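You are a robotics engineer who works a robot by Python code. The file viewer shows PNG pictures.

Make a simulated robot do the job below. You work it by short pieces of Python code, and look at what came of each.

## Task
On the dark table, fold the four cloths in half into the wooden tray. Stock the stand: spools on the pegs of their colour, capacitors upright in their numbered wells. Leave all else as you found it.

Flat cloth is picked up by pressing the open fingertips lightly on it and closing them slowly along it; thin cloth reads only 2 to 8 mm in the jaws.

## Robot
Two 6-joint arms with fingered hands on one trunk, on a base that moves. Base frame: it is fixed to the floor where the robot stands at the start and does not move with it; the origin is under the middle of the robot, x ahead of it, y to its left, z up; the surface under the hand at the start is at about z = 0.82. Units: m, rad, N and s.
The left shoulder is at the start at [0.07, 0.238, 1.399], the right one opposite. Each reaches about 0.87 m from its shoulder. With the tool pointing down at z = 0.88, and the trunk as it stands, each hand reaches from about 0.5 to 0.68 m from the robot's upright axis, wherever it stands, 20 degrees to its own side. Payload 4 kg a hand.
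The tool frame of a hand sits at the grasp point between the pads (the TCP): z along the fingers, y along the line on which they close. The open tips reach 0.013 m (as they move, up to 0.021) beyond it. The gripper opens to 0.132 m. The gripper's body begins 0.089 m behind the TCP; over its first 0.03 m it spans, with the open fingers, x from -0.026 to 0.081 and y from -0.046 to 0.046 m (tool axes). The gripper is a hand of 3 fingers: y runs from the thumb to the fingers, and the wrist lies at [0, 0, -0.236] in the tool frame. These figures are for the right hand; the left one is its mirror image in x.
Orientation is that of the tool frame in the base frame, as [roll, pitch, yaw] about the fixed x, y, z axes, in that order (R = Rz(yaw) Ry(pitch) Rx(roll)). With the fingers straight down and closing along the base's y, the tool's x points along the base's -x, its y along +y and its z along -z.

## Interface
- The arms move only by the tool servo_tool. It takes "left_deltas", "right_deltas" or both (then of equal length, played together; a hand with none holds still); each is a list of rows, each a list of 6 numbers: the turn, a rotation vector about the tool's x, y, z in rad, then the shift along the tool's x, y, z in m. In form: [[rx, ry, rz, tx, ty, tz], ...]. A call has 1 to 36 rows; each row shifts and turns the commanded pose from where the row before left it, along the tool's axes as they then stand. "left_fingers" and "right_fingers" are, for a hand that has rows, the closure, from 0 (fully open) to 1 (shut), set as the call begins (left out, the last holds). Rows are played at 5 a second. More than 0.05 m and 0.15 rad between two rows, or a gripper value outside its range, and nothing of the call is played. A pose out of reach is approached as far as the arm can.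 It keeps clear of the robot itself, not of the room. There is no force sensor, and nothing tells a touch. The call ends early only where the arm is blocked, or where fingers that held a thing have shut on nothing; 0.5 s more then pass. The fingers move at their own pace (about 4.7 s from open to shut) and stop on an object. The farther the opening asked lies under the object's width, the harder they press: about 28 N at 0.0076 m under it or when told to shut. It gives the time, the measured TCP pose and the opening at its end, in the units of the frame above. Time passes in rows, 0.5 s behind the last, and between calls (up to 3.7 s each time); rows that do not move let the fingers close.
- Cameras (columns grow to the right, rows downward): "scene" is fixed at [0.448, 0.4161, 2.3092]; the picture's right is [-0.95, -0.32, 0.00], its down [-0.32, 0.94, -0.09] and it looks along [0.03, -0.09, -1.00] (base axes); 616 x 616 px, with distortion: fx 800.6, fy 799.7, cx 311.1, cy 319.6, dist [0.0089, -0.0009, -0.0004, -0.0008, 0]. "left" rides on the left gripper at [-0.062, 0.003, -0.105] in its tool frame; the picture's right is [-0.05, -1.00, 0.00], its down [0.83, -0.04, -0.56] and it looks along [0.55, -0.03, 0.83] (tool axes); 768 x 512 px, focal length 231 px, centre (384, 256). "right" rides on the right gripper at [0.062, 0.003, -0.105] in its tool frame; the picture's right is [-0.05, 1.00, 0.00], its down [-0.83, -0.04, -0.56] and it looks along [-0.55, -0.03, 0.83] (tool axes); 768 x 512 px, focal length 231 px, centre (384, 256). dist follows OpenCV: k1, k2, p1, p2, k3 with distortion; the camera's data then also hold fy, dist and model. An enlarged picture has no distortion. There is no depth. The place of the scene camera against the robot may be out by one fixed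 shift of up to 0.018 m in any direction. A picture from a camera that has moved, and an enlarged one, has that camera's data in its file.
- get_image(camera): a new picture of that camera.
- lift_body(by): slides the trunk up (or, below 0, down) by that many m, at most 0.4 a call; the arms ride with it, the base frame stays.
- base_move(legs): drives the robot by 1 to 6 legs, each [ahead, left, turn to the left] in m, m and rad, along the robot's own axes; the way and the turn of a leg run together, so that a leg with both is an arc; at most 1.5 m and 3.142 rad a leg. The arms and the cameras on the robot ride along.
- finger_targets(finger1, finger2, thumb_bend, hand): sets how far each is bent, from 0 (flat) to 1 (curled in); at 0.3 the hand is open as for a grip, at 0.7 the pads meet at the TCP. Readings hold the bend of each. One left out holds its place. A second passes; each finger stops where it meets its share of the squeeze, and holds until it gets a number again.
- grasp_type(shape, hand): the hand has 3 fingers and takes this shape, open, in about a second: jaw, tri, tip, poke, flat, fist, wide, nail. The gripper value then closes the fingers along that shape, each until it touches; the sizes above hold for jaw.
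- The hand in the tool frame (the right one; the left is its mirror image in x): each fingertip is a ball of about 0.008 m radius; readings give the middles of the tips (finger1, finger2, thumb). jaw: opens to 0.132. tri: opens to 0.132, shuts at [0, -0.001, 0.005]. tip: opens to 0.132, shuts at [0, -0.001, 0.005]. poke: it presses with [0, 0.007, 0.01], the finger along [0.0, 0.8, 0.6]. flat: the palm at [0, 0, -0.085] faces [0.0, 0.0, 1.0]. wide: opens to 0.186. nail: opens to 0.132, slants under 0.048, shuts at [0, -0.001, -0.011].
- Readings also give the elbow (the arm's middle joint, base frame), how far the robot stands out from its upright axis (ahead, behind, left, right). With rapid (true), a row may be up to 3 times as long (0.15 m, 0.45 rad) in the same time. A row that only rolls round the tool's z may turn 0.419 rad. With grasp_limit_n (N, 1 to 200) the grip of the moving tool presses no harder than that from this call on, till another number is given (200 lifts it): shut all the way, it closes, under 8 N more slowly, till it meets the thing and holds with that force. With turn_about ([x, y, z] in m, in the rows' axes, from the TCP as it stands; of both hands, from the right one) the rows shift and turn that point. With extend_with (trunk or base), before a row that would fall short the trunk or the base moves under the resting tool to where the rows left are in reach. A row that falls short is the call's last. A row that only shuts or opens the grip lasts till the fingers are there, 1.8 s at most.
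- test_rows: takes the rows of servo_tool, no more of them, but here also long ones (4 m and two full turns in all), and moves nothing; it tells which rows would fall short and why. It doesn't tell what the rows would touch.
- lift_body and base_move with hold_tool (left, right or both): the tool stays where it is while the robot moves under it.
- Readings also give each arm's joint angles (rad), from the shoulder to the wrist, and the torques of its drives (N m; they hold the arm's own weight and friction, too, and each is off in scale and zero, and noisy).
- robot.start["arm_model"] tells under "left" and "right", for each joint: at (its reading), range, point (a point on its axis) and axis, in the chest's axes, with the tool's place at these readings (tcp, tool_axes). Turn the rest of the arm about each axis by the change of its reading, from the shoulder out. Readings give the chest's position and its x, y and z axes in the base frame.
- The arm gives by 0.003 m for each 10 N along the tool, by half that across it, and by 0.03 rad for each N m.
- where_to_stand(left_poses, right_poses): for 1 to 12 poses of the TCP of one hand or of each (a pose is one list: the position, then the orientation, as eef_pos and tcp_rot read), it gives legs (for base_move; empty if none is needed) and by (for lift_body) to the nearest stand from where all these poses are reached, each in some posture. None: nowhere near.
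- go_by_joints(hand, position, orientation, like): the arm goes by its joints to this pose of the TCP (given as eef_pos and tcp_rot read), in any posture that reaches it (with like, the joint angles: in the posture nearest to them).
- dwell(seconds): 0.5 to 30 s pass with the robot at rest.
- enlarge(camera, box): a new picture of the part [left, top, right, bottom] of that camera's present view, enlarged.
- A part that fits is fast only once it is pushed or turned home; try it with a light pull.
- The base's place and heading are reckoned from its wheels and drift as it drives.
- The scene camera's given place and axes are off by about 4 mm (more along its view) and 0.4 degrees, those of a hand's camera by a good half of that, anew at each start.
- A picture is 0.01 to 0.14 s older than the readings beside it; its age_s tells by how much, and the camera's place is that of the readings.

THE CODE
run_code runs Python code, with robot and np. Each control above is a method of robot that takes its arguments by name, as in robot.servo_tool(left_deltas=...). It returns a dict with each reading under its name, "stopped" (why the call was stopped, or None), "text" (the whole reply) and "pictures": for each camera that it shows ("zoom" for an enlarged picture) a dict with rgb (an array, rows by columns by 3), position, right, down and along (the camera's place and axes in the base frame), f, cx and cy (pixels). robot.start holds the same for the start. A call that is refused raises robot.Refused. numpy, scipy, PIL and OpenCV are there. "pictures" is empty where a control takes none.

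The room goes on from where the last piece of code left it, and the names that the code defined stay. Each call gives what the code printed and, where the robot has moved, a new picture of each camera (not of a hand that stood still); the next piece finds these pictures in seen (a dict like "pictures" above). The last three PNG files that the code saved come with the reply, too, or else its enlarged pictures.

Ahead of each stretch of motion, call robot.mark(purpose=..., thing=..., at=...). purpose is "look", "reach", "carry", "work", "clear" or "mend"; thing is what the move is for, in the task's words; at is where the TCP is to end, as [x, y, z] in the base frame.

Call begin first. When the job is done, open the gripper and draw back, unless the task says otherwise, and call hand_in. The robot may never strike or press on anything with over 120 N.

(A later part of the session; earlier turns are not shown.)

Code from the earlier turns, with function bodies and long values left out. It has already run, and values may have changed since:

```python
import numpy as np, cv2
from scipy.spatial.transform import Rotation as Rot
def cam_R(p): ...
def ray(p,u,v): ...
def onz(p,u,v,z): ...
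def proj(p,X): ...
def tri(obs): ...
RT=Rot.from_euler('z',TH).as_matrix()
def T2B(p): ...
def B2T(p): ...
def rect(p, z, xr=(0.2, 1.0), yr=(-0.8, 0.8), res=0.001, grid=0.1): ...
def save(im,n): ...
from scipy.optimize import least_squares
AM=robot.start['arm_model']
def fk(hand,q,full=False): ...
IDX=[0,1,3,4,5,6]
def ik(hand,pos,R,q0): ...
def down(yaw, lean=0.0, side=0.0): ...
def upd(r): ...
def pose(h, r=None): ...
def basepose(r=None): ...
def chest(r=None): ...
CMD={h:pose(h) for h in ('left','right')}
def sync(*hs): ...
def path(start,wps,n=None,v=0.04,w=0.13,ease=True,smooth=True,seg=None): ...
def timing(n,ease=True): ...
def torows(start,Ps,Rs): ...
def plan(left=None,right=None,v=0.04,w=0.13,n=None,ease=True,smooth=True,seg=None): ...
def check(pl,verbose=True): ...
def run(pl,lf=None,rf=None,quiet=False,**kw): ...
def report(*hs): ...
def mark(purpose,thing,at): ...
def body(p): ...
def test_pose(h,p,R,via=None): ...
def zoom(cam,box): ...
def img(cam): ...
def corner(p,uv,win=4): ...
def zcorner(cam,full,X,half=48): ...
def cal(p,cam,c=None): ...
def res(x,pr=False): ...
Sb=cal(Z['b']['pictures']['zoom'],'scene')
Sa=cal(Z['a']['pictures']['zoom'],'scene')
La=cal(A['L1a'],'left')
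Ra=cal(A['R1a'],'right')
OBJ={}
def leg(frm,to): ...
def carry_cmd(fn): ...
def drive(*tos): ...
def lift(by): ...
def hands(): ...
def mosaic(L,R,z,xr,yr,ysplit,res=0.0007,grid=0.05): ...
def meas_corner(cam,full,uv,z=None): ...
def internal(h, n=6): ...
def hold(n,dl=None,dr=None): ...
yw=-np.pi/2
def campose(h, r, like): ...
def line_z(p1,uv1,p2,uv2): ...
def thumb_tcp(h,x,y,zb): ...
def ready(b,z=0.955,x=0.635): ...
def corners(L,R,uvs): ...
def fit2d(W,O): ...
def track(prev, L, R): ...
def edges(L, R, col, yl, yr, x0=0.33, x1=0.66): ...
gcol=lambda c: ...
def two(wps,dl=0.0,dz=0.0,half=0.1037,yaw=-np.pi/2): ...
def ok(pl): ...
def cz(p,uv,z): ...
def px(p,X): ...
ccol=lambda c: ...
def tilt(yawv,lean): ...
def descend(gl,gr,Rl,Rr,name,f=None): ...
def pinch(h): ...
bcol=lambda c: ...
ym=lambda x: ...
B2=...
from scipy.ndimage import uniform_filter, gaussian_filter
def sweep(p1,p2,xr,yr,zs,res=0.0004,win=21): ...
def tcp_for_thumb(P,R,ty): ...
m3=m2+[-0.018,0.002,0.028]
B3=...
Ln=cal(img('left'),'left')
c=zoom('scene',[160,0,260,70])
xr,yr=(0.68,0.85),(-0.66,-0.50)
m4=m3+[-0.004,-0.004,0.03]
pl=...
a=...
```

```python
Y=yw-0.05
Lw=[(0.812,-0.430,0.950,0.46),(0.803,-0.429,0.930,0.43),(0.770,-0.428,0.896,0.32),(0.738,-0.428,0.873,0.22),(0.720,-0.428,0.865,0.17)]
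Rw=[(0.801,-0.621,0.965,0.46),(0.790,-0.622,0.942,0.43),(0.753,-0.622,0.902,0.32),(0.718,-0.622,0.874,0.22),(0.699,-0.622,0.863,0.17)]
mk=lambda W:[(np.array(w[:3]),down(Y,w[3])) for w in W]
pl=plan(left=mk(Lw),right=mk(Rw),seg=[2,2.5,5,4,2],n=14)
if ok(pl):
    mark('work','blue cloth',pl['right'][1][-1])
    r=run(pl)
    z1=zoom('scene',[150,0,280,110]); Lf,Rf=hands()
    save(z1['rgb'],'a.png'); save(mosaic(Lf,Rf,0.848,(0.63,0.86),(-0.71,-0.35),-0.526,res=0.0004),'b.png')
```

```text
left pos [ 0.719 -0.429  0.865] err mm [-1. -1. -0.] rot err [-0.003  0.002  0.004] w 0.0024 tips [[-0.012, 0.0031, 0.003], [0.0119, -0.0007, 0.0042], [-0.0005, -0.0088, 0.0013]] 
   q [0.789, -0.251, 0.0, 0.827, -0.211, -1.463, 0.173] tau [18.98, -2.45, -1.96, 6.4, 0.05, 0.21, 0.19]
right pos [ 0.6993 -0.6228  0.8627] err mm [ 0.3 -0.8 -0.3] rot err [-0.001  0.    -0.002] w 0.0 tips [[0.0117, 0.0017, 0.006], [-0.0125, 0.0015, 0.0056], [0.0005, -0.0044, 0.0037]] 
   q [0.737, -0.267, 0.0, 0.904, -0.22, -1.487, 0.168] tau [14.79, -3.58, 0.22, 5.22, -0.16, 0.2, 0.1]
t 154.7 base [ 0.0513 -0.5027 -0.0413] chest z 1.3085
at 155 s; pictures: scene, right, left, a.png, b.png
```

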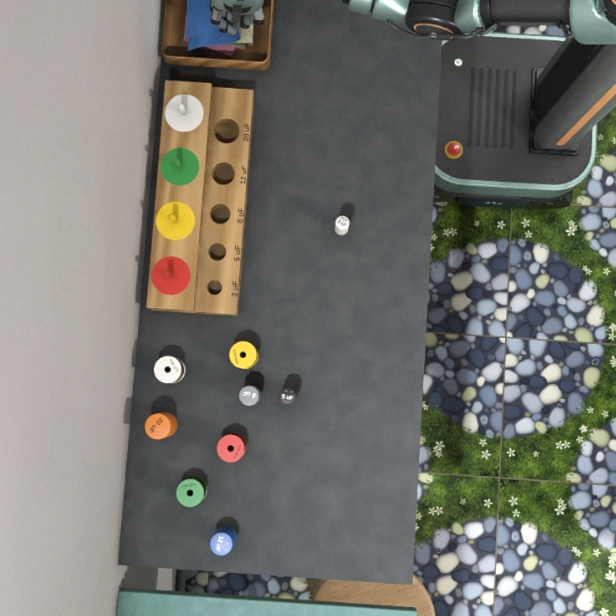

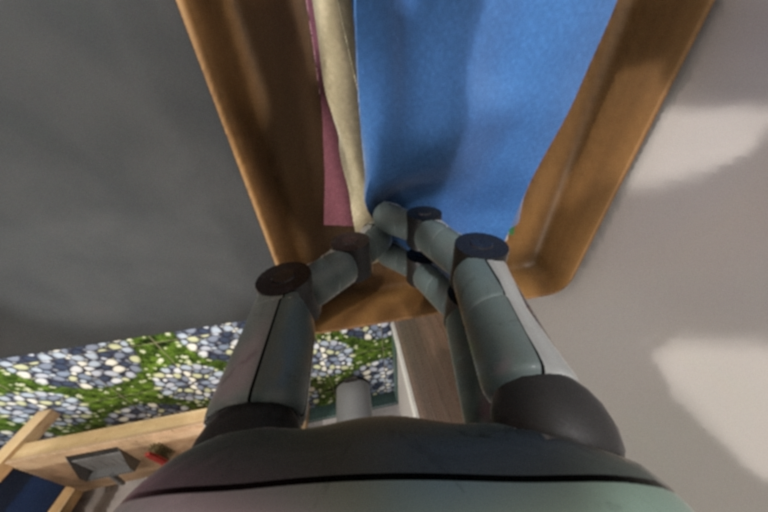

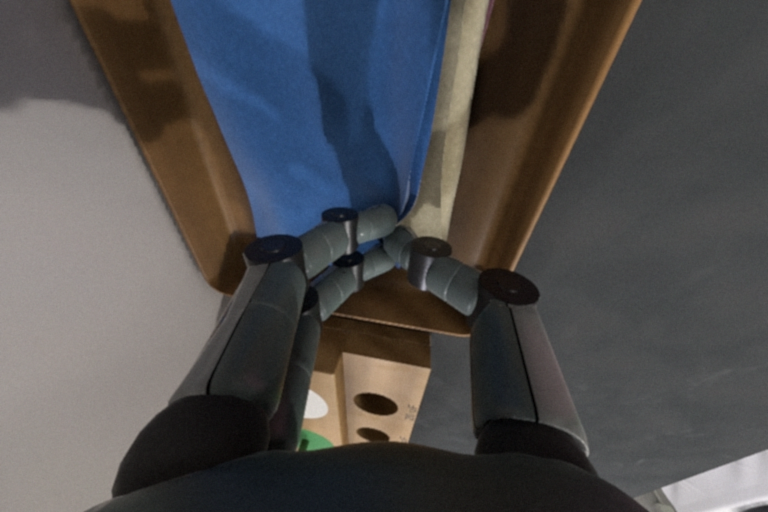

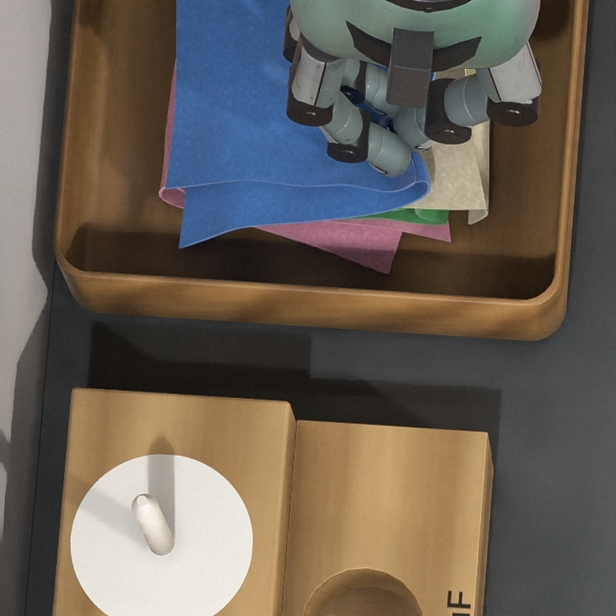

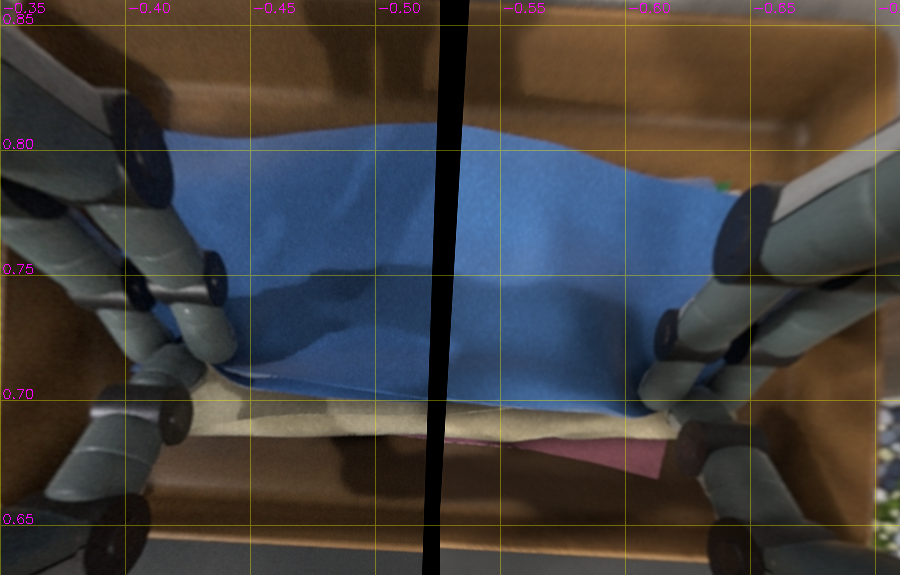

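```python
Lw=[(0.714,-0.428,0.868,0.14),(0.708,-0.428,0.880,0.10),(0.702,-0.428,0.915,0.06),(0.694,-0.426,0.965,0.0)]
Rw=[(0.695,-0.622,0.866,0.14),(0.690,-0.623,0.878,0.10),(0.686,-0.626,0.915,0.06),(0.684,-0.632,0.965,0.0)]
pl=plan(left=mk(Lw),right=mk(Rw),seg=[2.5,2.2,2.3,3],n=10,ease=False)
if ok(pl):
    mark('clear','blue cloth',pl['right'][1][-1])
    r=run(pl,lf=0.55,rf=0.55)
    z1=zoom('scene',[150,0,280,110]); Lf,Rf=hands(); a=zoom('right',[360,60,600,220])
    save(z1['rgb'],'a.png'); save(mosaic(Lf,Rf,0.848,(0.63,0.86),(-0.71,-0.35),-0.526,res=0.0004),'b.png'); save(a['rgb'],'c.png')
```

```text
left pos [ 0.6935 -0.4264  0.9657] err mm [-0.5 -0.4  0.7] rot err [-0.002  0.002 -0.001] w 0.0597 tips [[-0.0107, 0.0377, 0.0048], [0.0124, 0.0377, 0.0046], [-0.0001, -0.0387, 0.0039]] 
   q [0.897, -0.262, 0.0, 0.963, -0.169, -1.871, 0.154] tau [19.58, -2.28, -1.84, 6.61, 0.24, -0.06, 0.13]
right pos [ 0.6837 -0.6337  0.9654] err mm [-0.3 -1.7  0.4] rot err [-0.002 -0.001 -0.002] w 0.0594 tips [[0.0125, 0.0379, 0.0054], [-0.012, 0.0377, 0.0049], [0.0001, -0.0397, 0.0044]] 
   q [0.89, -0.257, 0.0, 0.976, -0.169, -1.873, 0.154] tau [16.59, -2.69, 0.21, 5.09, 0.06, -0.01, 0.07]
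t 157.3 base [ 0.0513 -0.5027 -0.0413] chest z 1.3084
at 157 s; pictures: scene, right, left, a.png, b.png, c.png
```

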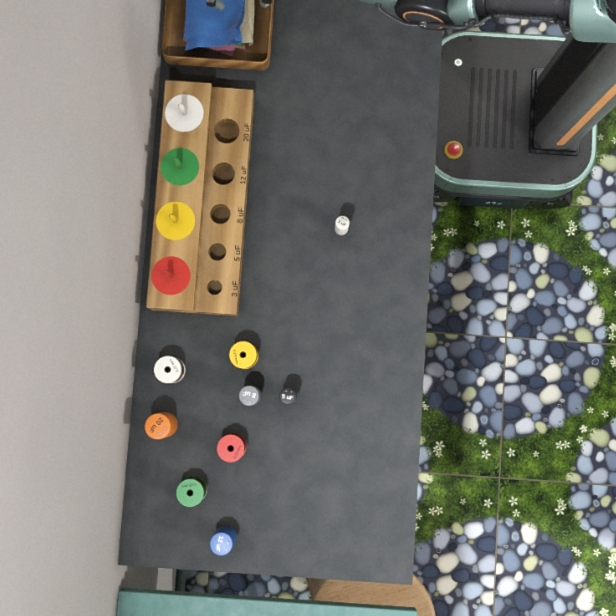

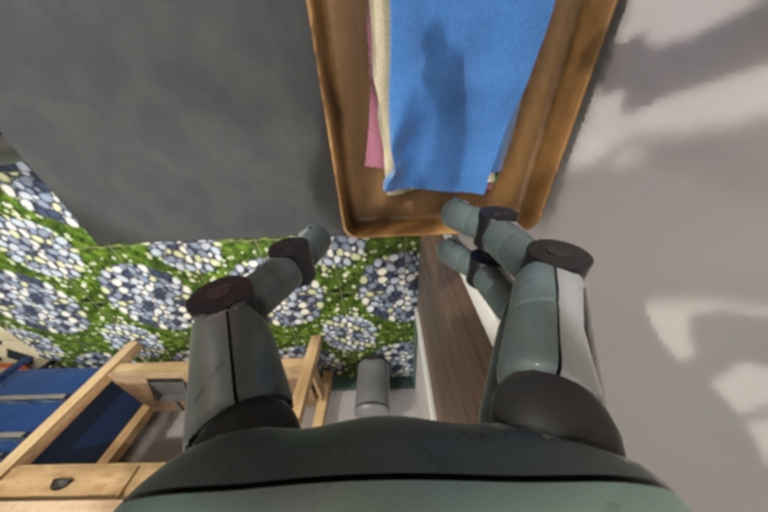

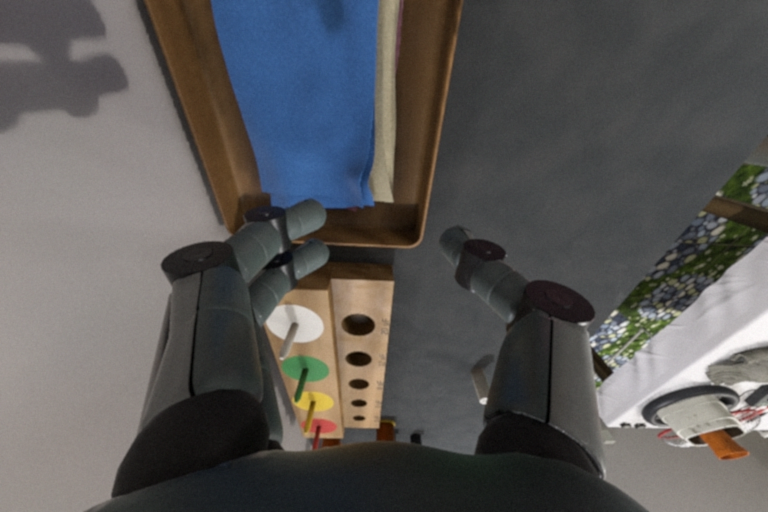

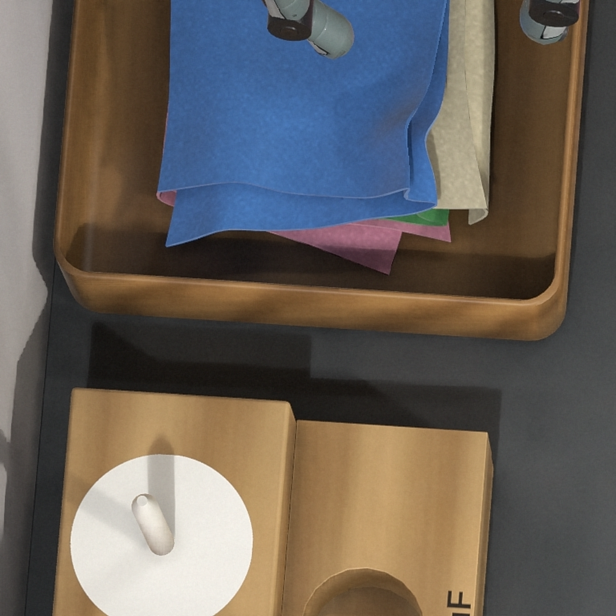

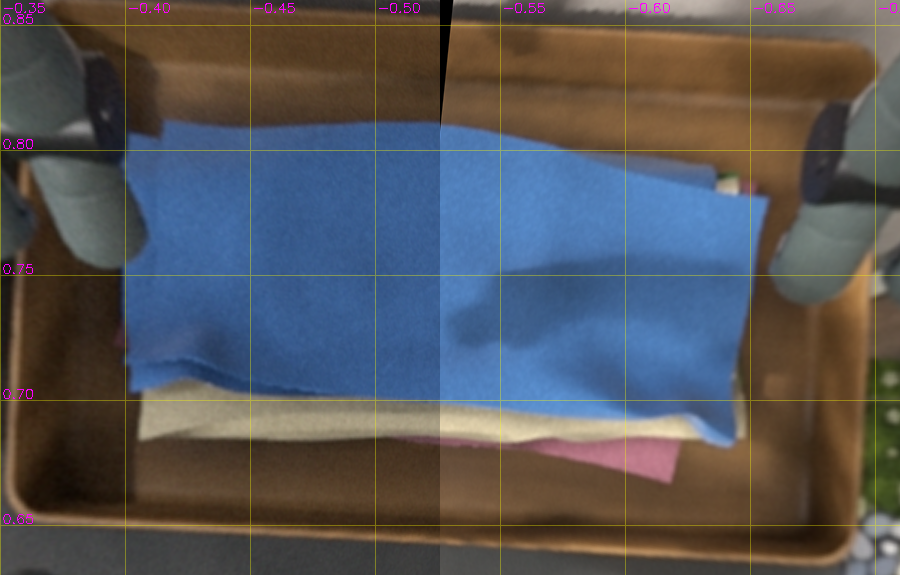

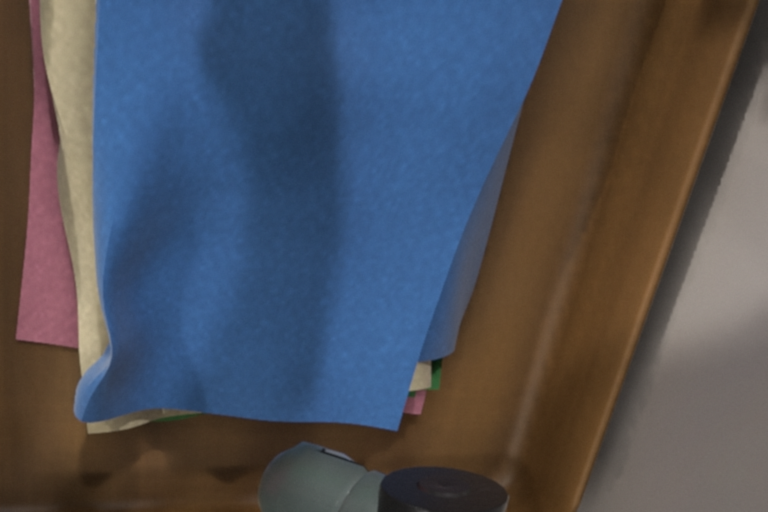

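```python
from scipy.ndimage import map_coordinates
def lab(p):
    if '_lab' not in p: p['_lab']=cv2.GaussianBlur(cv2.cvtColor(p['rgb'].astype(np.float32)/255,cv2.COLOR_RGB2LAB),(0,0),0.8)
    return p['_lab']
def circ(c,r,n=72,ax=None):
    a=np.arange(n)*2*np.pi/n; P=np.stack([np.cos(a),np.sin(a),0*a],1)*r
    if ax is not None:
        ax=np.array(ax)/np.linalg.norm(ax); v=np.cross([0,0,1],ax); s=np.linalg.norm(v)
        if s>1e-9: P=Rot.from_rotvec(v/s*np.arcsin(s)).apply(P)
    return np.array(c)+P
def edgepts(p,c,r,band=0.003,n=72,sel=None,minc=1.0):
    # strongest colour step across the expected circle; table axes; returns pixels
    L=lab(p); t=np.linspace(-band,band,41); out=[]
    for i in range(n):
        a=i*2*np.pi/n
        if sel is not None and not sel(a): continue
        P=np.array(c)+np.outer(r+t,[np.cos(a),np.sin(a),0]); uv=proj(p,P@RT.T)
        if uv.min()<2 or uv[:,0].max()>L.shape[1]-2 or uv[:,1].max()>L.shape[0]-2: continue
        v=np.stack([map_coordinates(L[:,:,k],[uv[:,1]-.5,uv[:,0]-.5],order=1) for k in range(3)],1)
        g=np.linalg.norm(np.gradient(v,axis=0),axis=1); g=gaussian_filter(g,1.0); k=g.argmax()
        if k<2 or k>38 or g[max(0,k-3):k+4].sum()<minc: continue
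        d=(g[k-1]-g[k+1])/(2*(g[k-1]-2*g[k]+g[k+1])+1e-12); out.append(uv[k]+d*(uv[k+1]-uv[k-1])/2)
    return np.array(out).reshape(-1,2)
def back(p,uv,z):
    d=np.c_[(uv[:,0]-p['cx'])/p['f'],(uv[:,1]-p['cy'])/p.get('fy',p['f']),np.ones(len(uv))]@cam_R(p).T@RT; o=B2T(p['position'])
    return o+d*((z-o[2])/d[:,2])[:,None]
def fitc(views,c,r,fz=True,fr=True,bands=(0.004,0.002,0.0012),sel=None,verbose=False):
    x=np.r_[c,r].astype(float); free=[0,1]+([] if fz else [2])+([3] if not fr else [])
    for band in bands:
        E=[edgepts(p,x[:3],x[3],min(band,x[3]*0.8),sel=sel) for p in views]
        def f(y):
            w=x.copy(); w[free]=y
            return np.concatenate([np.linalg.norm(back(p,e,w[2])[:,:2]-w[:2],axis=1)-w[3] for p,e in zip(views,E) if len(e)])
        s=least_squares(f,x[free],loss='cauchy',f_scale=max(band/8,0.00015),x_scale=0.001); x[free]=s.x
    res=f(x[free]); return x,float(np.median(np.abs(res))),int((np.abs(res)<0.0004).sum())
Sn=cal(zoom('scene',[190,110,290,210]),'scene'); Sn2=cal(zoom('scene',[170,200,280,310]),'scene')
for n,c,r,v in (('w20',(0.7355,-0.1886,0.855),0.023,Sn),('w12',(0.7354,-0.1077,0.855),0.02,Sn),('w8',(0.736,-0.031,0.855),0.018,Sn2),('w5',(0.7365,0.04,0.855),0.016,Sn2),('w3',(0.737,0.105,0.855),0.0135,Sn2)):
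    print(n,fitc([v],c,r,fr=False))
print('w20 2 views',fitc([La,Sn],(0.7355,-0.1886,0.855),0.023,fz=False,fr=False),fitc([La,Ra],(0.7355,-0.1886,0.855),0.023,fz=False,fr=False))
print('w20 bottom',fitc([La],(0.7355,-0.1886,0.832),0.0225,fz=False,fr=True,sel=lambda a:np.cos(a)>0.2))
for n,r in (('yellow',0.024),('white',0.024),('red',0.024),('green',0.024),('20',0.021),('12',0.019),('8',0.017),('5',0.015)):
    print(n,fitc([Sb],OBJ[n],r,fr=False), fitc([Sb],OBJ[n],0.006,fr=False)[0][3] if r>0.023 else '')
print('3',fitc([Sa],OBJ['3'],0.0125,fr=False))
for n,y in (('red',0.091),('yellow',-0.009),('green',-0.109),('white',-0.208)): print(n,fitc([Sa],(0.812,y,0.875),0.035,fr=False))
print('white disc',fitc([La,Ra],(0.812,-0.208,0.875),0.035,fz=False,fr=False))
```

```text
w20 (array([ 0.7359, -0.1879,  0.855 ,  0.0237]), 0.00010376775640978317, 69)
w12 (array([ 0.7361, -0.1072,  0.855 ,  0.0212]), 8.782472496946317e-05, 72)
w8 (array([ 0.7364, -0.0315,  0.855 ,  0.0187]), 6.093443638264216e-05, 72)
w5 (array([0.7367, 0.0391, 0.855 , 0.0162]), 6.450440492169508e-05, 72)
w3 (array([0.737 , 0.1048, 0.855 , 0.0137]), 6.587622302279238e-05, 72)
w20 2 views (array([ 0.7358, -0.1878,  0.8552,  0.0236]), 9.178677706855876e-05, 140) (array([ 0.7352, -0.1875,  0.8568,  0.0235]), 0.0001254891763932016, 119)
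w20 bottom (array([ 0.7306, -0.1849,  0.8497,  0.0225]), 0.00012560236369695693, 24)
yellow (array([0.6754, 0.2247, 0.8694, 0.0242]), 9.412767496608763e-05, 69) 0.005680140979515703
white (array([0.8076, 0.2595, 0.8697, 0.0243]), 0.00010418002093829162, 71) 0.005702662150553529
red (array([0.6855, 0.3916, 0.8697, 0.0242]), 8.99389221290705e-05, 67) 0.005745649750772726
green (array([0.7512, 0.4736, 0.8694, 0.0242]), 7.555341983078029e-05, 70) 0.005775614814160635
20 (array([0.8125, 0.3598, 0.8954, 0.0223]), 9.776667608909356e-05, 66) 
12 (array([0.6881, 0.5545, 0.8882, 0.019 ]), 8.883649332321747e-05, 66) 
8 (array([0.6586, 0.2968, 0.8823, 0.0172]), 8.821229956253174e-05, 66) 
5 (array([0.589 , 0.2922, 0.8779, 0.015 ]), 0.0002495273152158927, 42) 
3 (array([ 0.512 , -0.0258,  0.8715,  0.0125]), 0.00010455570514331363, 64)
red (array([0.8141, 0.0909, 0.875 , 0.0351]), 7.030540688440431e-05, 72)
yellow (array([ 0.8137, -0.0094,  0.875 ,  0.0353]), 6.840237896225954e-05, 71)
green (array([ 0.8134, -0.1097,  0.875 ,  0.0351]), 9.521391131335488e-05, 68)
white (array([ 0.813 , -0.21  ,  0.875 ,  0.0353]), 5.5010963584394e-05, 69)
white disc (array([ 0.8111, -0.209 ,  0.8787,  0.035 ]), 9.024880726997767e-05, 65)
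at 157 s; pictures: 563_zoom.png, 564_zoom.png
```

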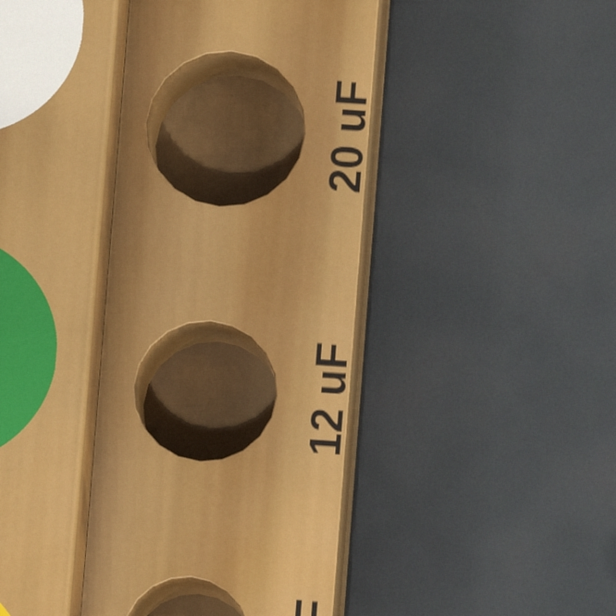

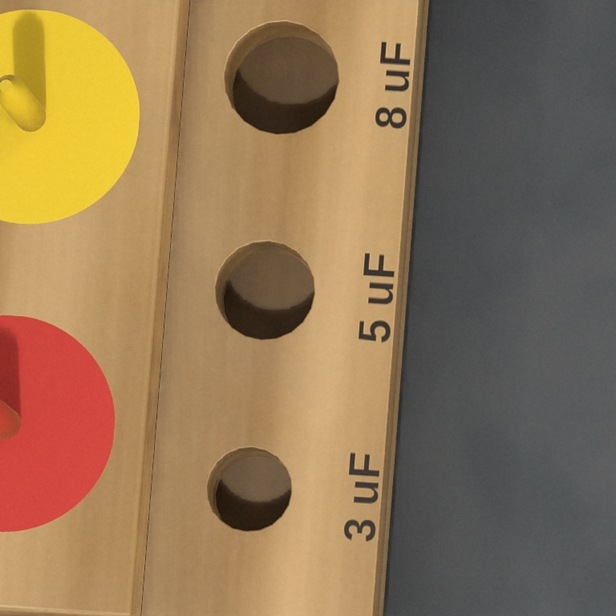

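```python
SRC=dict(red=(0.6855,0.3916),yellow=(0.6754,0.2247),green=(0.7512,0.4736),white=(0.8076,0.2595),c3=(0.512,-0.0258),c5=(0.590,0.2925),c8=(0.6586,0.2968),c12=(0.6881,0.5545),c20=(0.8125,0.3598))
DST=dict(red=(0.8135,0.091),yellow=(0.813,-0.009),green=(0.8128,-0.1095),white=(0.8122,-0.2095),c3=(0.737,0.1048),c5=(0.7367,0.0391),c8=(0.7364,-0.0315),c12=(0.7361,-0.1072),c20=(0.7359,-0.1879))
# wrist table: joints as function of the tool point in the chest frame, tool straight down
from scipy.interpolate import RegularGridInterpolator
gx=np.arange(0.16,0.72,0.03); gy=np.arange(0.0,0.90,0.04); gz=np.arange(-0.66,-0.27,0.055)
Mg=np.full((len(gx),len(gy),len(gz)),-1.0)
def margin(q,e):
    if e>0.001: return -0.2-e
    j2min=np.interp(q[0],[-0.3,0.1,0.3,0.45,0.6,0.8,1.1],[-0.12,-0.18,-0.18,-0.21,-0.26,-0.29,-0.3])
    return min((q[3]-0.35)*0.5,q[5]+2.007,q[1]-j2min,2.5-q[3],3.0-abs(q[6]),2.86-abs(q[4]))
import time; t0=time.time()
def ikL(pb,yaw=np.pi):
    d=pb[:2]-[0.068,0.237]; a=np.arctan2(d[1],d[0])
    q0=np.array([0.5*np.cos(a),0.9*a,0,1.2,0.9*a,-1.6,-1.57+0.4-a])
    return ik('left',pb,down(yaw),q0)
def score(bx,by,th,cz,skip=(),verbose=False):
    Rz=Rot.from_euler('z',-th).as_matrix(); out={}
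    for n in SRC:
        if n in skip: continue
        for k,(xy,zs) in dict(s=(SRC[n],(0.858,0.96)),d=(DST[n],(0.91,0.98) if n[0]!='c' else (0.878,0.94))).items():
            for z in zs:
                pb=Rz@np.array([xy[0]-bx,xy[1]-by,z-cz]); q,e=ikL(pb,np.pi-th); out[(n,k,z)]=margin(q,e)
    w=sorted(out.items(),key=lambda a:a[1])
    return w
for bx,by,th,cz in [(0.17,-0.035,-0.52,1.36),(0.18,-0.06,-0.45,1.36),(0.17,-0.02,-0.6,1.36),(0.17,-0.02,-0.6,1.39),(0.19,-0.05,-0.5,1.39),(0.15,-0.03,-0.6,1.33)]:
    w=score(bx,by,th,cz,skip=('c3',)); print((bx,by,th,cz),[(a,round(b,2)) for a,b in w[:6]])
print(time.time()-t0)
```

```text
(0.17, -0.035, -0.52, 1.36) [(('c5', 's', 0.96), np.float64(-0.31)), (('red', 's', 0.96), np.float64(-0.28)), (('c8', 's', 0.96), np.float64(-0.28)), (('c12', 's', 0.96), np.float64(-0.24)), (('c5', 's', 0.858), np.float64(-0.24)), (('yellow', 's', 0.96), np.float64(-0.24))]
(0.18, -0.06, -0.45, 1.36) [(('c5', 's', 0.96), np.float64(-0.3)), (('red', 's', 0.96), np.float64(-0.27)), (('c8', 's', 0.96), np.float64(-0.27)), (('c5', 's', 0.858), np.float64(-0.23)), (('c12', 's', 0.96), np.float64(-0.23)), (('yellow', 's', 0.96), np.float64(-0.23))]
(0.17, -0.02, -0.6, 1.36) [(('c5', 's', 0.96), np.float64(-0.32)), (('red', 's', 0.96), np.float64(-0.31)), (('c8', 's', 0.96), np.float64(-0.3)), (('yellow', 's', 0.96), np.float64(-0.26)), (('c12', 's', 0.96), np.float64(-0.25)), (('green', 's', 0.96), np.float64(-0.25))]
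(0.17, -0.02, -0.6, 1.39) [(('c5', 's', 0.96), np.float64(-0.3)), (('red', 's', 0.96), np.float64(-0.29)), (('c8', 's', 0.96), np.float64(-0.28)), (('yellow', 's', 0.96), np.float64(-0.24)), (('c12', 's', 0.96), np.float64(-0.24)), (('green', 's', 0.96), np.float64(-0.24))]
(0.19, -0.05, -0.5, 1.39) [(('c5', 's', 0.96), np.float64(-0.3)), (('red', 's', 0.96), np.float64(-0.28)), (('c8', 's', 0.96), np.float64(-0.27)), (('c12', 's', 0.96), np.float64(-0.23)), (('yellow', 's', 0.96), np.float64(-0.23)), (('green', 's', 0.96), np.float64(-0.22))]
(0.15, -0.03, -0.6, 1.33) [(('c5', 's', 0.96), np.float64(-0.34)), (('c8', 's', 0.96), np.float64(-0.31)), (('red', 's', 0.96), np.float64(-0.31)), (('c5', 's', 0.858), np.float64(-0.27)), (('yellow', 's', 0.96), np.float64(-0.27)), (('c8', 's', 0.858), np.float64(-0.25))]
3.126708984375
at 157 s; pictures: none, as the robot has not moved
```

```python
def ikL(pb,R):
    d=pb[:2]-[0.068,0.237]; a=np.arctan2(d[1],d[0]); best=None
    for q0 in (np.array([0.5*np.cos(a),0.7*a,0,1.2,0.8*a,-1.6,-1.57+0.4-a]),np.array([0.2,0.6*a,0,1.0,1.2*a,-1.2,-1.57-a])):
        q,e=ik('left',pb,R,q0)
        if best is None or e<best[1]: best=(q,e)
        if e<0.001: break
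    return best
for dz in (-0.36,-0.44,-0.52,-0.60):
    print('rel z',dz,' rows x, cols y',np.round(np.arange(0.05,0.80,0.05),2))
    for x in np.arange(0.68,0.24,-0.04):
        s=''
        for y in np.arange(0.05,0.80,0.05):
            q,e=ikL(np.array([x,y,dz]),down(np.pi+0.3)); m=margin(q,e); s+=' #' if m>0.02 else (' +' if m>-0.01 else ' .')
        print('%.2f'%x,s)
```

```text
rel z -0.36  rows x, cols y [0.05 0.1  0.15 0.2  0.25 0.3  0.35 0.4  0.45 0.5  0.55 0.6  0.65 0.7
 0.75]
0.68  . . # # # # # . . . . . . . .
0.64  . # # # # # # # # . . . . . .
0.60  . . # # # # # # # # # . . . .
0.56  . . . . . . . # # # # # . . .
0.52  . . . . . . . . # # # # # . .
0.48  . . . . . . . . # # # # # # .
0.44  . . . . . . . + # # # # # # .
0.40  . . . . . . . # # # # # # # #
0.36  . . . . . . # # . . . . . # #
0.32  . . . . . . # . . . . . . . #
0.28  . . . . . . . . . . . . . . .
0.24  . . . . . . . . . . . . . . .
rel z -0.44  rows x, cols y [0.05 0.1  0.15 0.2  0.25 0.3  0.35 0.4  0.45 0.5  0.55 0.6  0.65 0.7
 0.75]
0.68  . . . . . . . . . . . . . . .
0.64  + # # # # # # # . . . . . . .
0.60  . + # # # # # # # # . . . . .
0.56  . . # # # # # # # # # . . . .
0.52  . . . # # # # # # # # # . . .
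0.48  . . . # # # # # # # # # # . .
0.44  . . . + . # # # # # # # # # .
0.40  . . . . . # # # # # # # # # .
0.36  . . . . . # # # # # # # # # #
0.32  . . . . . # # # . . . . . # #
0.28  . . . . + # # . . . . . . . #
0.24  . . . . # # . . . . . . . . .
rel z -0.52  rows x, cols y [0.05 0.1  0.15 0.2  0.25 0.3  0.35 0.4  0.45 0.5  0.55 0.6  0.65 0.7
 0.75]
0.68  . . . . . . . . . . . . . . .
0.64  . . . . . . . . . . . . . . .
0.60  . # # # # # # # . . . . . . .
0.56  . . # # # # # # # # . . . . .
0.52  . . . # # # # # # # # . . . .
0.48  . . . # # # # # # # # # . . .
0.44  . . . # # # # # # # # # # . .
0.40  . . . # # # # # # # # # # . .
0.36  . . . . # # # # # # # # # # .
0.32  . . . . # # # # # # # # # # .
0.28  . . . . # # # # # # # # # # #
0.24  . . . . # # # # # . . . # # #
rel z -0.6  rows x, cols y [0.05 0.1  0.15 0.2  0.25 0.3  0.35 0.4  0.45 0.5  0.55 0.6  0.65 0.7
 0.75]
0.68  . . . . . . . . . . . . . . .
0.64  . . . . . . . . . . . . . . .
0.60  . . . . . . . . . . . . . . .
0.56  . # # # # # # # . . . . . . .
0.52  . . # # # # # # # . . . . . .
0.48  . . + # # # # # # # # . . . .
0.44  . . . # # # # # # # # + . . .
0.40  . . . # # # # # # # # # . . .
0.36  . . . # # # # # # # # # # . .
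0.32  . . . + # # # # # # # # # . .
0.28  . . . . # # # # # # # # # # .
0.24  . . . . # # # # # # # # # # .
at 157 s; pictures: none, as the robot has not moved
```

```python
def fkv(hand,Q):
    m=AM[hand]; N=len(Q); R=np.tile(np.eye(3),(N,1,1)); t=np.zeros((N,3)); ax=[];pt=[]
    for j,i in enumerate(IDX):
        p=np.array(m['point'][i]); a=np.array(m['axis'][i]); a=a/np.linalg.norm(a)
        ax.append(R@a); pt.append(R@p+t)
        Ri=Rot.from_rotvec(np.outer(Q[:,j]-m['at'][i],a)).as_matrix()
        t=t+np.einsum('nij,nj->ni',R,p-Ri@p); R=R@Ri
    return R@np.array(m['tcp'])+t,R@np.array(m['tool_axes']).T,np.stack(ax,2),np.stack(pt,2)
def ikv(hand,P,Rg_,Q):
    Q=Q.copy()
    for it in range(40):
        p,R,ax,pt=fkv(hand,Q); e=np.c_[P-p,0.3*Rot.from_matrix(Rg_@R.transpose(0,2,1)).as_rotvec()]
        J=np.concatenate([np.cross(ax,p[:,:,None]-pt,axis=1),0.3*ax],1)
        d=np.linalg.solve(J.transpose(0,2,1)@J+1e-4*np.eye(6),(J.transpose(0,2,1)@e[:,:,None]))[:,:,0]
        Q+=d/np.maximum(1,np.abs(d).max(1,keepdims=True)/0.3); Q[:,2]=np.maximum(Q[:,2],0.2)
    return Q,np.linalg.norm(e,axis=1)
gx=np.arange(0.16,0.73,0.02); gy=np.arange(-0.02,0.92,0.02); gz=np.arange(-0.66,-0.27,0.03)
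G=np.stack(np.meshgrid(gx,gy,gz,indexing='ij'),-1).reshape(-1,3); an=np.arctan2(G[:,1]-0.237,G[:,0]-0.068)
Q0=np.c_[0.5*np.cos(an),0.6*an,np.full(len(G),1.2),0.9*an,np.full(len(G),-1.5),-1.3-an]
t0=time.time(); Q,E=ikv('left',G,down(np.pi+0.3),Q0)
j2min=np.interp(Q[:,0],[-0.3,0.1,0.3,0.45,0.6,0.8,1.1],[-0.12,-0.18,-0.18,-0.21,-0.26,-0.29,-0.3])
Mg=np.minimum.reduce([(Q[:,2]-0.35)*0.4,Q[:,4]+2.007,Q[:,1]-j2min,2.5-Q[:,2]]); Mg[E>0.001]=-0.1-E[E>0.001]
MI=RegularGridInterpolator((gx,gy,gz),Mg.reshape(len(gx),len(gy),len(gz)),bounds_error=False,fill_value=-1)
print(time.time()-t0)
def pts(names):
    out=[]
    for n in names:
        sp=n[0]!='c' or n=='cream'
        out+=[(*SRC[n],0.858),(*SRC[n],0.92)]+[(*DST[n],z) for z in ((0.91,0.975) if sp else (0.878,0.935))]
    return np.array(out)
def best(names,top=4,bxmax=0.21):
    P=pts(names); C_=np.stack(np.meshgrid(np.arange(0.0,bxmax,0.01),np.arange(-0.4,0.25,0.02),np.arange(-0.8,0.31,0.1),np.arange(1.30,1.46,0.02),indexing='ij'),-1).reshape(-1,4)
    d=P[None,:,:2]-C_[:,None,:2]; c,s=np.cos(C_[:,2:3]),np.sin(C_[:,2:3])
    B=np.stack([c*d[...,0]+s*d[...,1],-s*d[...,0]+c*d[...,1],P[None,:,2]-C_[:,3:4]],-1)
    m=MI(B.reshape(-1,3)).reshape(len(C_),-1).min(1); i=np.argsort(-m)[:top]
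    print(names,[(np.round(C_[k],2).tolist(),round(float(m[k]),3)) for k in i])
best(['red','yellow','green','white']); best(['c5','c8','c12','c20']); best(['c3','c5','c8','c12','c20']); best(['c3']); best(['red','yellow','green','white','c5','c8','c12','c20'])
print(time.time()-t0)
```

```text
3.5853307247161865
['red', 'yellow', 'green', 'white'] [([0.2, -0.06, -0.4, 1.42], 0.036), ([0.18, -0.1, -0.3, 1.36], 0.015), ([0.19, -0.06, -0.5, 1.44], 0.009), ([0.19, -0.1, -0.3, 1.36], -0.002)]
['c5', 'c8', 'c12', 'c20'] [([0.17, -0.02, -0.5, 1.44], 0.021), ([0.17, 0.0, -0.5, 1.44], 0.009), ([0.18, -0.02, -0.5, 1.44], 0.007), ([0.17, 0.02, -0.5, 1.42], 0.002)]
['c3', 'c5', 'c8', 'c12', 'c20'] [([0.12, 0.02, -0.6, 1.44], -0.141), ([0.09, 0.0, -0.5, 1.36], -0.146), ([0.11, 0.02, -0.6, 1.42], -0.148), ([0.11, -0.02, -0.5, 1.4], -0.149)]
['c3'] [([0.09, -0.06, -0.8, 1.44], 0.371), ([0.09, -0.04, -0.8, 1.44], 0.368), ([0.1, -0.08, -0.7, 1.44], 0.363), ([0.08, -0.04, -0.8, 1.44], 0.362)]
['red', 'yellow', 'green', 'white', 'c5', 'c8', 'c12', 'c20'] [([0.2, -0.06, -0.4, 1.44], -0.096), ([0.2, -0.04, -0.4, 1.42], -0.127), ([0.18, -0.08, -0.3, 1.38], -0.13), ([0.19, -0.06, -0.4, 1.44], -0.144)]
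4.812013864517212
at 157 s; pictures: none, as the robot has not moved
```

```python
def best(names,top=3,bxmax=0.29,ret=False):
    P=pts(names); C_=np.stack(np.meshgrid(np.arange(0.04,bxmax,0.01),np.arange(-0.44,0.25,0.02),np.arange(-0.9,0.31,0.1),np.arange(1.32,1.50,0.02),indexing='ij'),-1).reshape(-1,4)
    d=P[None,:,:2]-C_[:,None,:2]; c,s=np.cos(C_[:,2:3]),np.sin(C_[:,2:3])
    B=np.stack([c*d[...,0]+s*d[...,1],-s*d[...,0]+c*d[...,1],P[None,:,2]-C_[:,3:4]],-1)
    m=MI(B.reshape(-1,3)).reshape(len(C_),-1).min(1)
    from scipy.ndimage import minimum_filter
    sh=(len(np.arange(0.04,bxmax,0.01)),len(np.arange(-0.44,0.25,0.02)),13,9)
    mr=minimum_filter(m.reshape(sh),size=(3,3,1,1),mode='nearest').ravel()
    i=np.argsort(-mr)[:top]
    print(names,[(np.round(C_[k],2).tolist(),round(float(m[k]),2),round(float(mr[k]),2)) for k in i])
for g in (['red','yellow','green','white'],['red','yellow'],['green','white'],['red','yellow','green'],['c5','c8','c12','c20'],['c3','c5','c8'],['c5','c8'],['c12','c20'],['green','white','c12','c20'],['c3','c5'],['c8','c12','c20']): best(g)
```

```text
['red', 'yellow', 'green', 'white'] [([0.23, -0.08, -0.4, 1.44], 0.01, -0.05), ([0.23, -0.06, -0.4, 1.44], -0.01, -0.06), ([0.24, -0.06, -0.4, 1.46], -0.02, -0.07)]
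['red', 'yellow'] [([0.21, 0.04, -0.6, 1.48], 0.29, 0.26), ([0.21, 0.02, -0.6, 1.48], 0.28, 0.26), ([0.22, 0.04, -0.6, 1.48], 0.28, 0.26)]
['green', 'white'] [([0.22, -0.06, -0.5, 1.42], 0.09, 0.05), ([0.21, -0.06, -0.5, 1.42], 0.11, 0.04), ([0.23, -0.06, -0.5, 1.44], 0.07, 0.03)]
['red', 'yellow', 'green'] [([0.21, 0.02, -0.6, 1.48], 0.19, 0.12), ([0.22, 0.04, -0.6, 1.48], 0.17, 0.1), ([0.22, 0.0, -0.5, 1.48], 0.14, 0.1)]
['c5', 'c8', 'c12', 'c20'] [([0.18, 0.0, -0.5, 1.44], 0.0, -0.07), ([0.17, -0.02, -0.4, 1.42], -0.05, -0.1), ([0.19, 0.02, -0.5, 1.44], -0.03, -0.11)]
['c3', 'c5', 'c8'] [([0.28, -0.28, -0.1, 1.46], 0.27, 0.21), ([0.24, -0.24, -0.3, 1.48], 0.25, 0.21), ([0.28, -0.26, -0.2, 1.48], 0.26, 0.21)]
['c5', 'c8'] [([0.17, -0.08, -0.5, 1.48], 0.31, 0.3), ([0.16, -0.08, -0.5, 1.48], 0.31, 0.29), ([0.18, -0.08, -0.5, 1.48], 0.32, 0.29)]
['c12', 'c20'] [([0.17, 0.0, -0.5, 1.42], 0.01, -0.03), ([0.15, -0.04, -0.4, 1.36], -0.02, -0.06), ([0.17, -0.02, -0.5, 1.42], 0.03, -0.06)]
['green', 'white', 'c12', 'c20'] [([0.16, -0.08, -0.4, 1.32], -0.03, -0.09), ([0.17, -0.08, -0.4, 1.34], -0.03, -0.09), ([0.18, -0.06, -0.4, 1.36], -0.07, -0.12)]
['c3', 'c5'] [([0.19, -0.26, -0.2, 1.44], 0.33, 0.28), ([0.28, -0.3, -0.1, 1.46], 0.29, 0.28), ([0.18, -0.24, -0.3, 1.46], 0.32, 0.28)]
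['c8', 'c12', 'c20'] [([0.17, 0.0, -0.5, 1.42], 0.01, -0.03), ([0.15, -0.02, -0.4, 1.36], -0.03, -0.07), ([0.12, -0.02, -0.4, 1.32], 0.02, -0.07)]
at 157 s; pictures: none, as the robot has not moved
```

```python
HT=dict(red=0.0497,yellow=0.0497,green=0.0497,white=0.0497,c3=0.0515,c5=0.058,c8=0.0623,c12=0.0682,c20=0.0754)
RAD=dict(red=0.0242,yellow=0.0242,green=0.0242,white=0.0242,c3=0.0125,c5=0.015,c8=0.0175,c12=0.020,c20=0.0225)
def pts(names):
    out=[]
    for n in names:
        if n[0]!='c': g=0.858; out+=[(*SRC[n],g),(*SRC[n],g+0.06),(*DST[n],g+0.055),(*DST[n],g+0.122)]
        else: g=0.82+HT[n]-0.007; out+=[(*SRC[n],g),(*SRC[n],g+0.06),(*DST[n],g+0.015),(*DST[n],g+0.07)]
    return np.array(out)
bxs,bys,ths,czs=np.arange(0.08,0.26,0.01),np.arange(-0.24,0.12,0.02),np.arange(-0.8,-0.09,0.1),np.arange(1.33,1.495,0.02)
C_=np.stack(np.meshgrid(bxs,bys,ths,czs,indexing='ij'),-1).reshape(-1,4); sh=(len(bxs),len(bys),len(ths),len(czs))
from scipy.ndimage import minimum_filter
MM={}
for n in SRC:
    P=pts([n]); d=P[None,:,:2]-C_[:,None,:2]; c,s=np.cos(C_[:,2:3]),np.sin(C_[:,2:3])
    B=np.stack([c*d[...,0]+s*d[...,1],-s*d[...,0]+c*d[...,1],P[None,:,2]-C_[:,3:4]],-1)
    MM[n]=MI(B.reshape(-1,3)).reshape(len(C_),-1).min(1).reshape(sh)
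def show(names,same=False):
    m=np.minimum.reduce([MM[n].max(3) for n in names]) if not same else np.minimum.reduce([MM[n] for n in names]).max(3)
    mr=minimum_filter(m,size=(3,3,1),mode='nearest')
    for k in np.argsort(-mr.ravel())[:2]:
        i=np.unravel_index(k,mr.shape); print(names,'same trunk' if same else '',np.round([bxs[i[0]],bys[i[1]],ths[i[2]]],2),'m %.2f robust %.2f'%(m[i],mr[i]),{n:[round(float(z),2) for z in czs[MM[n][i]>0.04][[0,-1]]] if (MM[n][i]>0.04).any() else None for n in names})
show(['red','yellow','green','white']); show(['c5','c8','c12','c20']); show(['c5','c8','c12','c20'],True); show(['c3','c5','c8','c12','c20']); show(['red','yellow','green','white','c5','c8','c12','c20']); show(['red','yellow','green','white','c12','c20']); show(['c3','c5','c8'],True)
```

```text
['red', 'yellow', 'green', 'white']  [ 0.19 -0.   -0.6 ] m 0.16 robust 0.13 {'red': [1.47, 1.49], 'yellow': [1.41, 1.49], 'green': [1.45, 1.49], 'white': [1.33, 1.41]}
['red', 'yellow', 'green', 'white']  [ 0.2 -0.  -0.6] m 0.16 robust 0.12 {'red': [1.47, 1.49], 'yellow': [1.41, 1.49], 'green': [1.45, 1.49], 'white': [1.33, 1.43]}
['c5', 'c8', 'c12', 'c20']  [ 0.13 -0.   -0.5 ] m 0.08 robust 0.04 {'c5': [1.45, 1.49], 'c8': [1.41, 1.49], 'c12': [1.41, 1.43], 'c20': [1.33, 1.41]}
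['c5', 'c8', 'c12', 'c20']  [ 0.12 -0.   -0.5 ] m 0.09 robust 0.04 {'c5': [1.43, 1.49], 'c8': [1.37, 1.49], 'c12': [1.39, 1.41], 'c20': [1.33, 1.39]}
['c5', 'c8', 'c12', 'c20'] same trunk [ 0.17 -0.   -0.5 ] m 0.02 robust -0.02 {'c5': [1.45, 1.49], 'c8': [1.43, 1.49], 'c12': [1.45, 1.47], 'c20': None}
['c5', 'c8', 'c12', 'c20'] same trunk [ 0.16 -0.   -0.5 ] m 0.03 robust -0.02 {'c5': [1.45, 1.49], 'c8': [1.43, 1.49], 'c12': [1.45, 1.47], 'c20': None}
['c3', 'c5', 'c8', 'c12', 'c20']  [ 0.08  0.02 -0.6 ] m -0.01 robust -0.03 {'c3': [1.47, 1.49], 'c5': [1.45, 1.49], 'c8': [1.41, 1.49], 'c12': None, 'c20': [1.33, 1.35]}
['c3', 'c5', 'c8', 'c12', 'c20']  [ 0.09 -0.   -0.6 ] m 0.02 robust -0.04 {'c3': [1.41, 1.49], 'c5': [1.45, 1.49], 'c8': [1.43, 1.49], 'c12': None, 'c20': [1.33, 1.39]}
['red', 'yellow', 'green', 'white', 'c5', 'c8', 'c12', 'c20']  [ 0.16 -0.04 -0.5 ] m 0.03 robust -0.03 {'red': [1.43, 1.49], 'yellow': [1.37, 1.49], 'green': [1.37, 1.41], 'white': [1.33, 1.37], 'c5': [1.45, 1.49], 'c8': [1.43, 1.49], 'c12': None, 'c20': [1.35, 1.45]}
['red', 'yellow', 'green', 'white', 'c5', 'c8', 'c12', 'c20']  [ 0.17 -0.06 -0.4 ] m -0.02 robust -0.05 {'red': [1.41, 1.49], 'yellow': [1.37, 1.49], 'green': [1.35, 1.39], 'white': [1.33, 1.33], 'c5': [1.45, 1.49], 'c8': [1.41, 1.49], 'c12': [1.37, 1.39], 'c20': None}
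['red', 'yellow', 'green', 'white', 'c12', 'c20']  [ 0.16 -0.04 -0.5 ] m 0.03 robust -0.03 {'red': [1.43, 1.49], 'yellow': [1.37, 1.49], 'green': [1.37, 1.41], 'white': [1.33, 1.37], 'c12': None, 'c20': [1.35, 1.45]}
['red', 'yellow', 'green', 'white', 'c12', 'c20']  [ 0.17 -0.06 -0.4 ] m -0.02 robust -0.05 {'red': [1.41, 1.49], 'yellow': [1.37, 1.49], 'green': [1.35, 1.39], 'white': [1.33, 1.33], 'c12': [1.37, 1.39], 'c20': None}
['c3', 'c5', 'c8'] same trunk [ 0.2  -0.24 -0.3 ] m 0.26 robust 0.23 {'c3': [1.37, 1.49], 'c5': [1.47, 1.49], 'c8': [1.43, 1.49]}
['c3', 'c5', 'c8'] same trunk [ 0.25 -0.24 -0.3 ] m 0.23 robust 0.23 {'c3': [1.41, 1.49], 'c5': [1.49, 1.49], 'c8': [1.47, 1.49]}
at 157 s; pictures: none, as the robot has not moved
```

```python
a=cal(zoom('right',[380,220,560,430]),'right'); save(a['rgb'],'a.png')
save(rect(Rf,0.0,(0.4,1.1),(-2.4,-0.8),0.0015,0.1),'b.png')
Sfull=cal(img('scene'),'scene')
print('table far edge (world)',B2T(onz(Sfull,119,564,0.82)),B2T(onz(Sfull,161,70,0.82)))
s=cal(zoom('scene',[100,520,230,616]),'scene'); save(s['rgb'],'c.png')
```

```text
table far edge (world) [0.8766 0.6145 0.82  ] [ 0.8739 -0.3101  0.82  ]
at 157 s; pictures: a.png, b.png, c.png
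```

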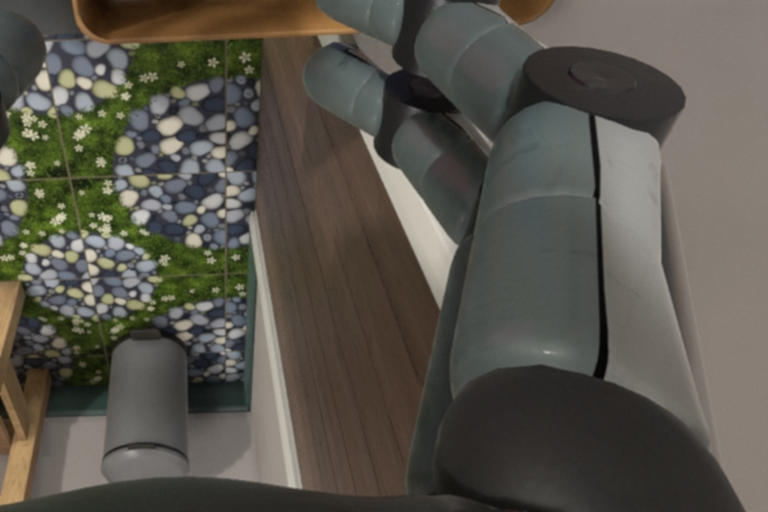

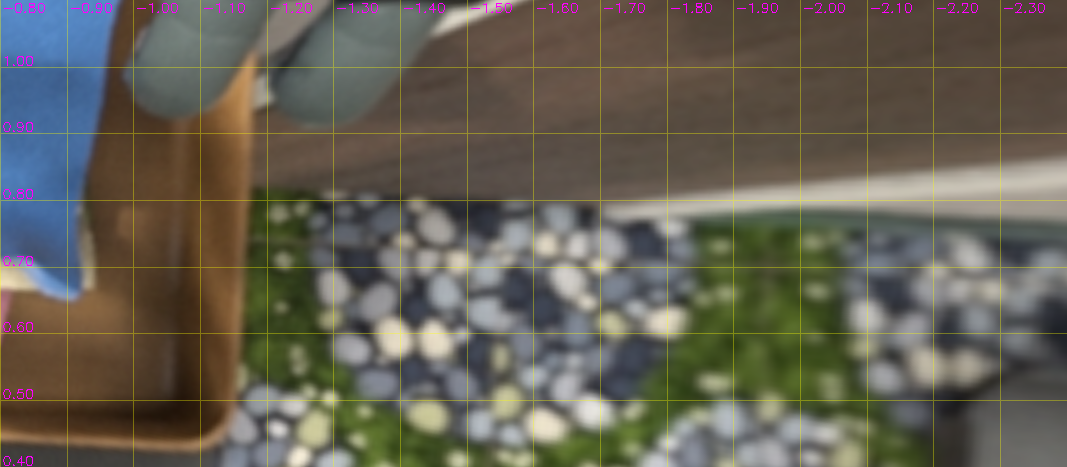

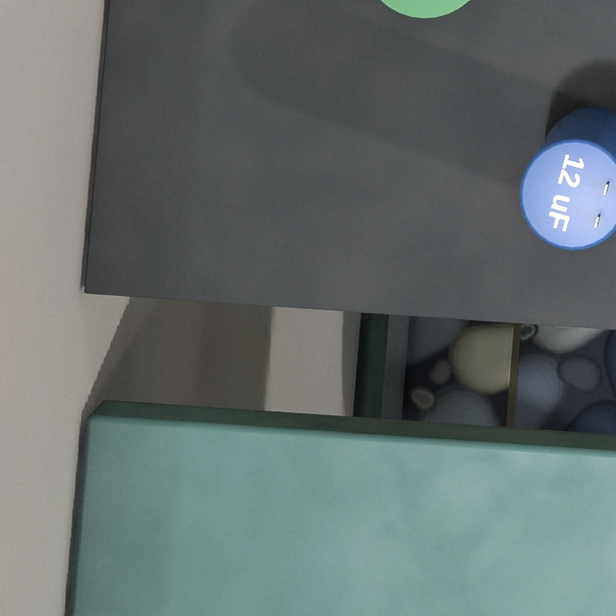

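```python
# odometry against the table, from the wells in the left camera
def guess(p,uv,z): return B2T(onz(p,*uv,z))
now=[fitc([Lf],guess(Lf,uv,0.856),r,bands=(0.005,0.003))[0][:3] for uv,r in (((358,325),0.0237),((358,359),0.0212),((358,385),0.0187),((359,403),0.0162))]
W2O=fit2d([DST[k] for k in ('c20','c12','c8','c5')],now)
def odom_stand(W2O,x,y,th):
    p=W2O([x,y,0]); e=W2O([x+1,y,0])-p; return (p[0],p[1],th+np.arctan2(e[1],e[0]))
S1o=odom_stand(W2O,0.195,-0.005,-0.6); print(S1o)
mark('reach','red spool',[0.69,-0.43,1.125])
r=lift(0.162)
for h in ('left','right'): CMD[h]=internal(h)
b=basepose(); cz_=chest()[0][2]
def grip_R(yawv,lean=0.06): return Rot.from_euler('z',yawv).as_matrix()@down(np.pi,lean)
RL=grip_R(b[2]+0.6)
pl=plan(left=[(body([0.56,0.33,cz_-0.41]),down(b[2]-np.pi/2-0.3)),(body([0.40,0.52,cz_-0.47]),down(b[2]-np.pi/2-0.65,0.02)),(body([0.19,0.61,cz_-0.50]),RL)],
        right=[(body([0.55,-0.21,cz_-0.41]),down(b[2]-np.pi/2+0.25)),(body([0.40,-0.29,cz_-0.47]),down(b[2]-np.pi/2+0.6))],v=0.046)
check(pl)
```

```text
odom turn -0.0522 shift at the place [-0.0014 -0.0429] resid mm [[0.3, 1.3], [0.2, -2.7], [-1.6, -0.8], [1.0, 2.3]]
(np.float64(0.19777964500967232), np.float64(-0.019767013275330238), np.float64(-0.6522286001273693))
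left 18 rows; max ik err 0.0562 at 17 q end [-1.15  1.57  1.48  1.74 -0.43 -1.15] min [-1.15 -0.23  1.01 -0.15 -1.94 -1.15] max [ 0.86  1.57  1.66  1.74 -0.43  0.1 ]
right 18 rows; max ik err 0.0000 at 7 q end [-0.02  0.23  1.94  0.24 -1.92 -0.52] min [-0.02 -0.25  0.99 -0.17 -1.98 -0.52] max [ 0.87  0.23  1.94  0.24 -1.87  0.13]
left hand would fall short: row 15, 16, 17, 18 (row 15: the arm can't take that pose from this posture; short by 0.04 m and 0.052 rad; no clear posture reaches the last pose from here; it does with the base -0.141 m ahead and 0.141 to the left; it does with the tool turned by [0.349, 0.384, 0.035] rad about the base axes; with extend_with the robot looks for a place from which the rows are in reach)
left fingertips at the last pose, as now bent (base frame): [[0.25, 0.13, 0.965], [0.266, 0.148, 0.967], [0.201, 0.191, 0.967]]
right fingertips at the last pose, as now bent (base frame): [[0.652, -0.629, 0.995], [0.67, -0.646, 0.995], [0.609, -0.694, 0.996]]
at 160 s; pictures: scene, right, left
```

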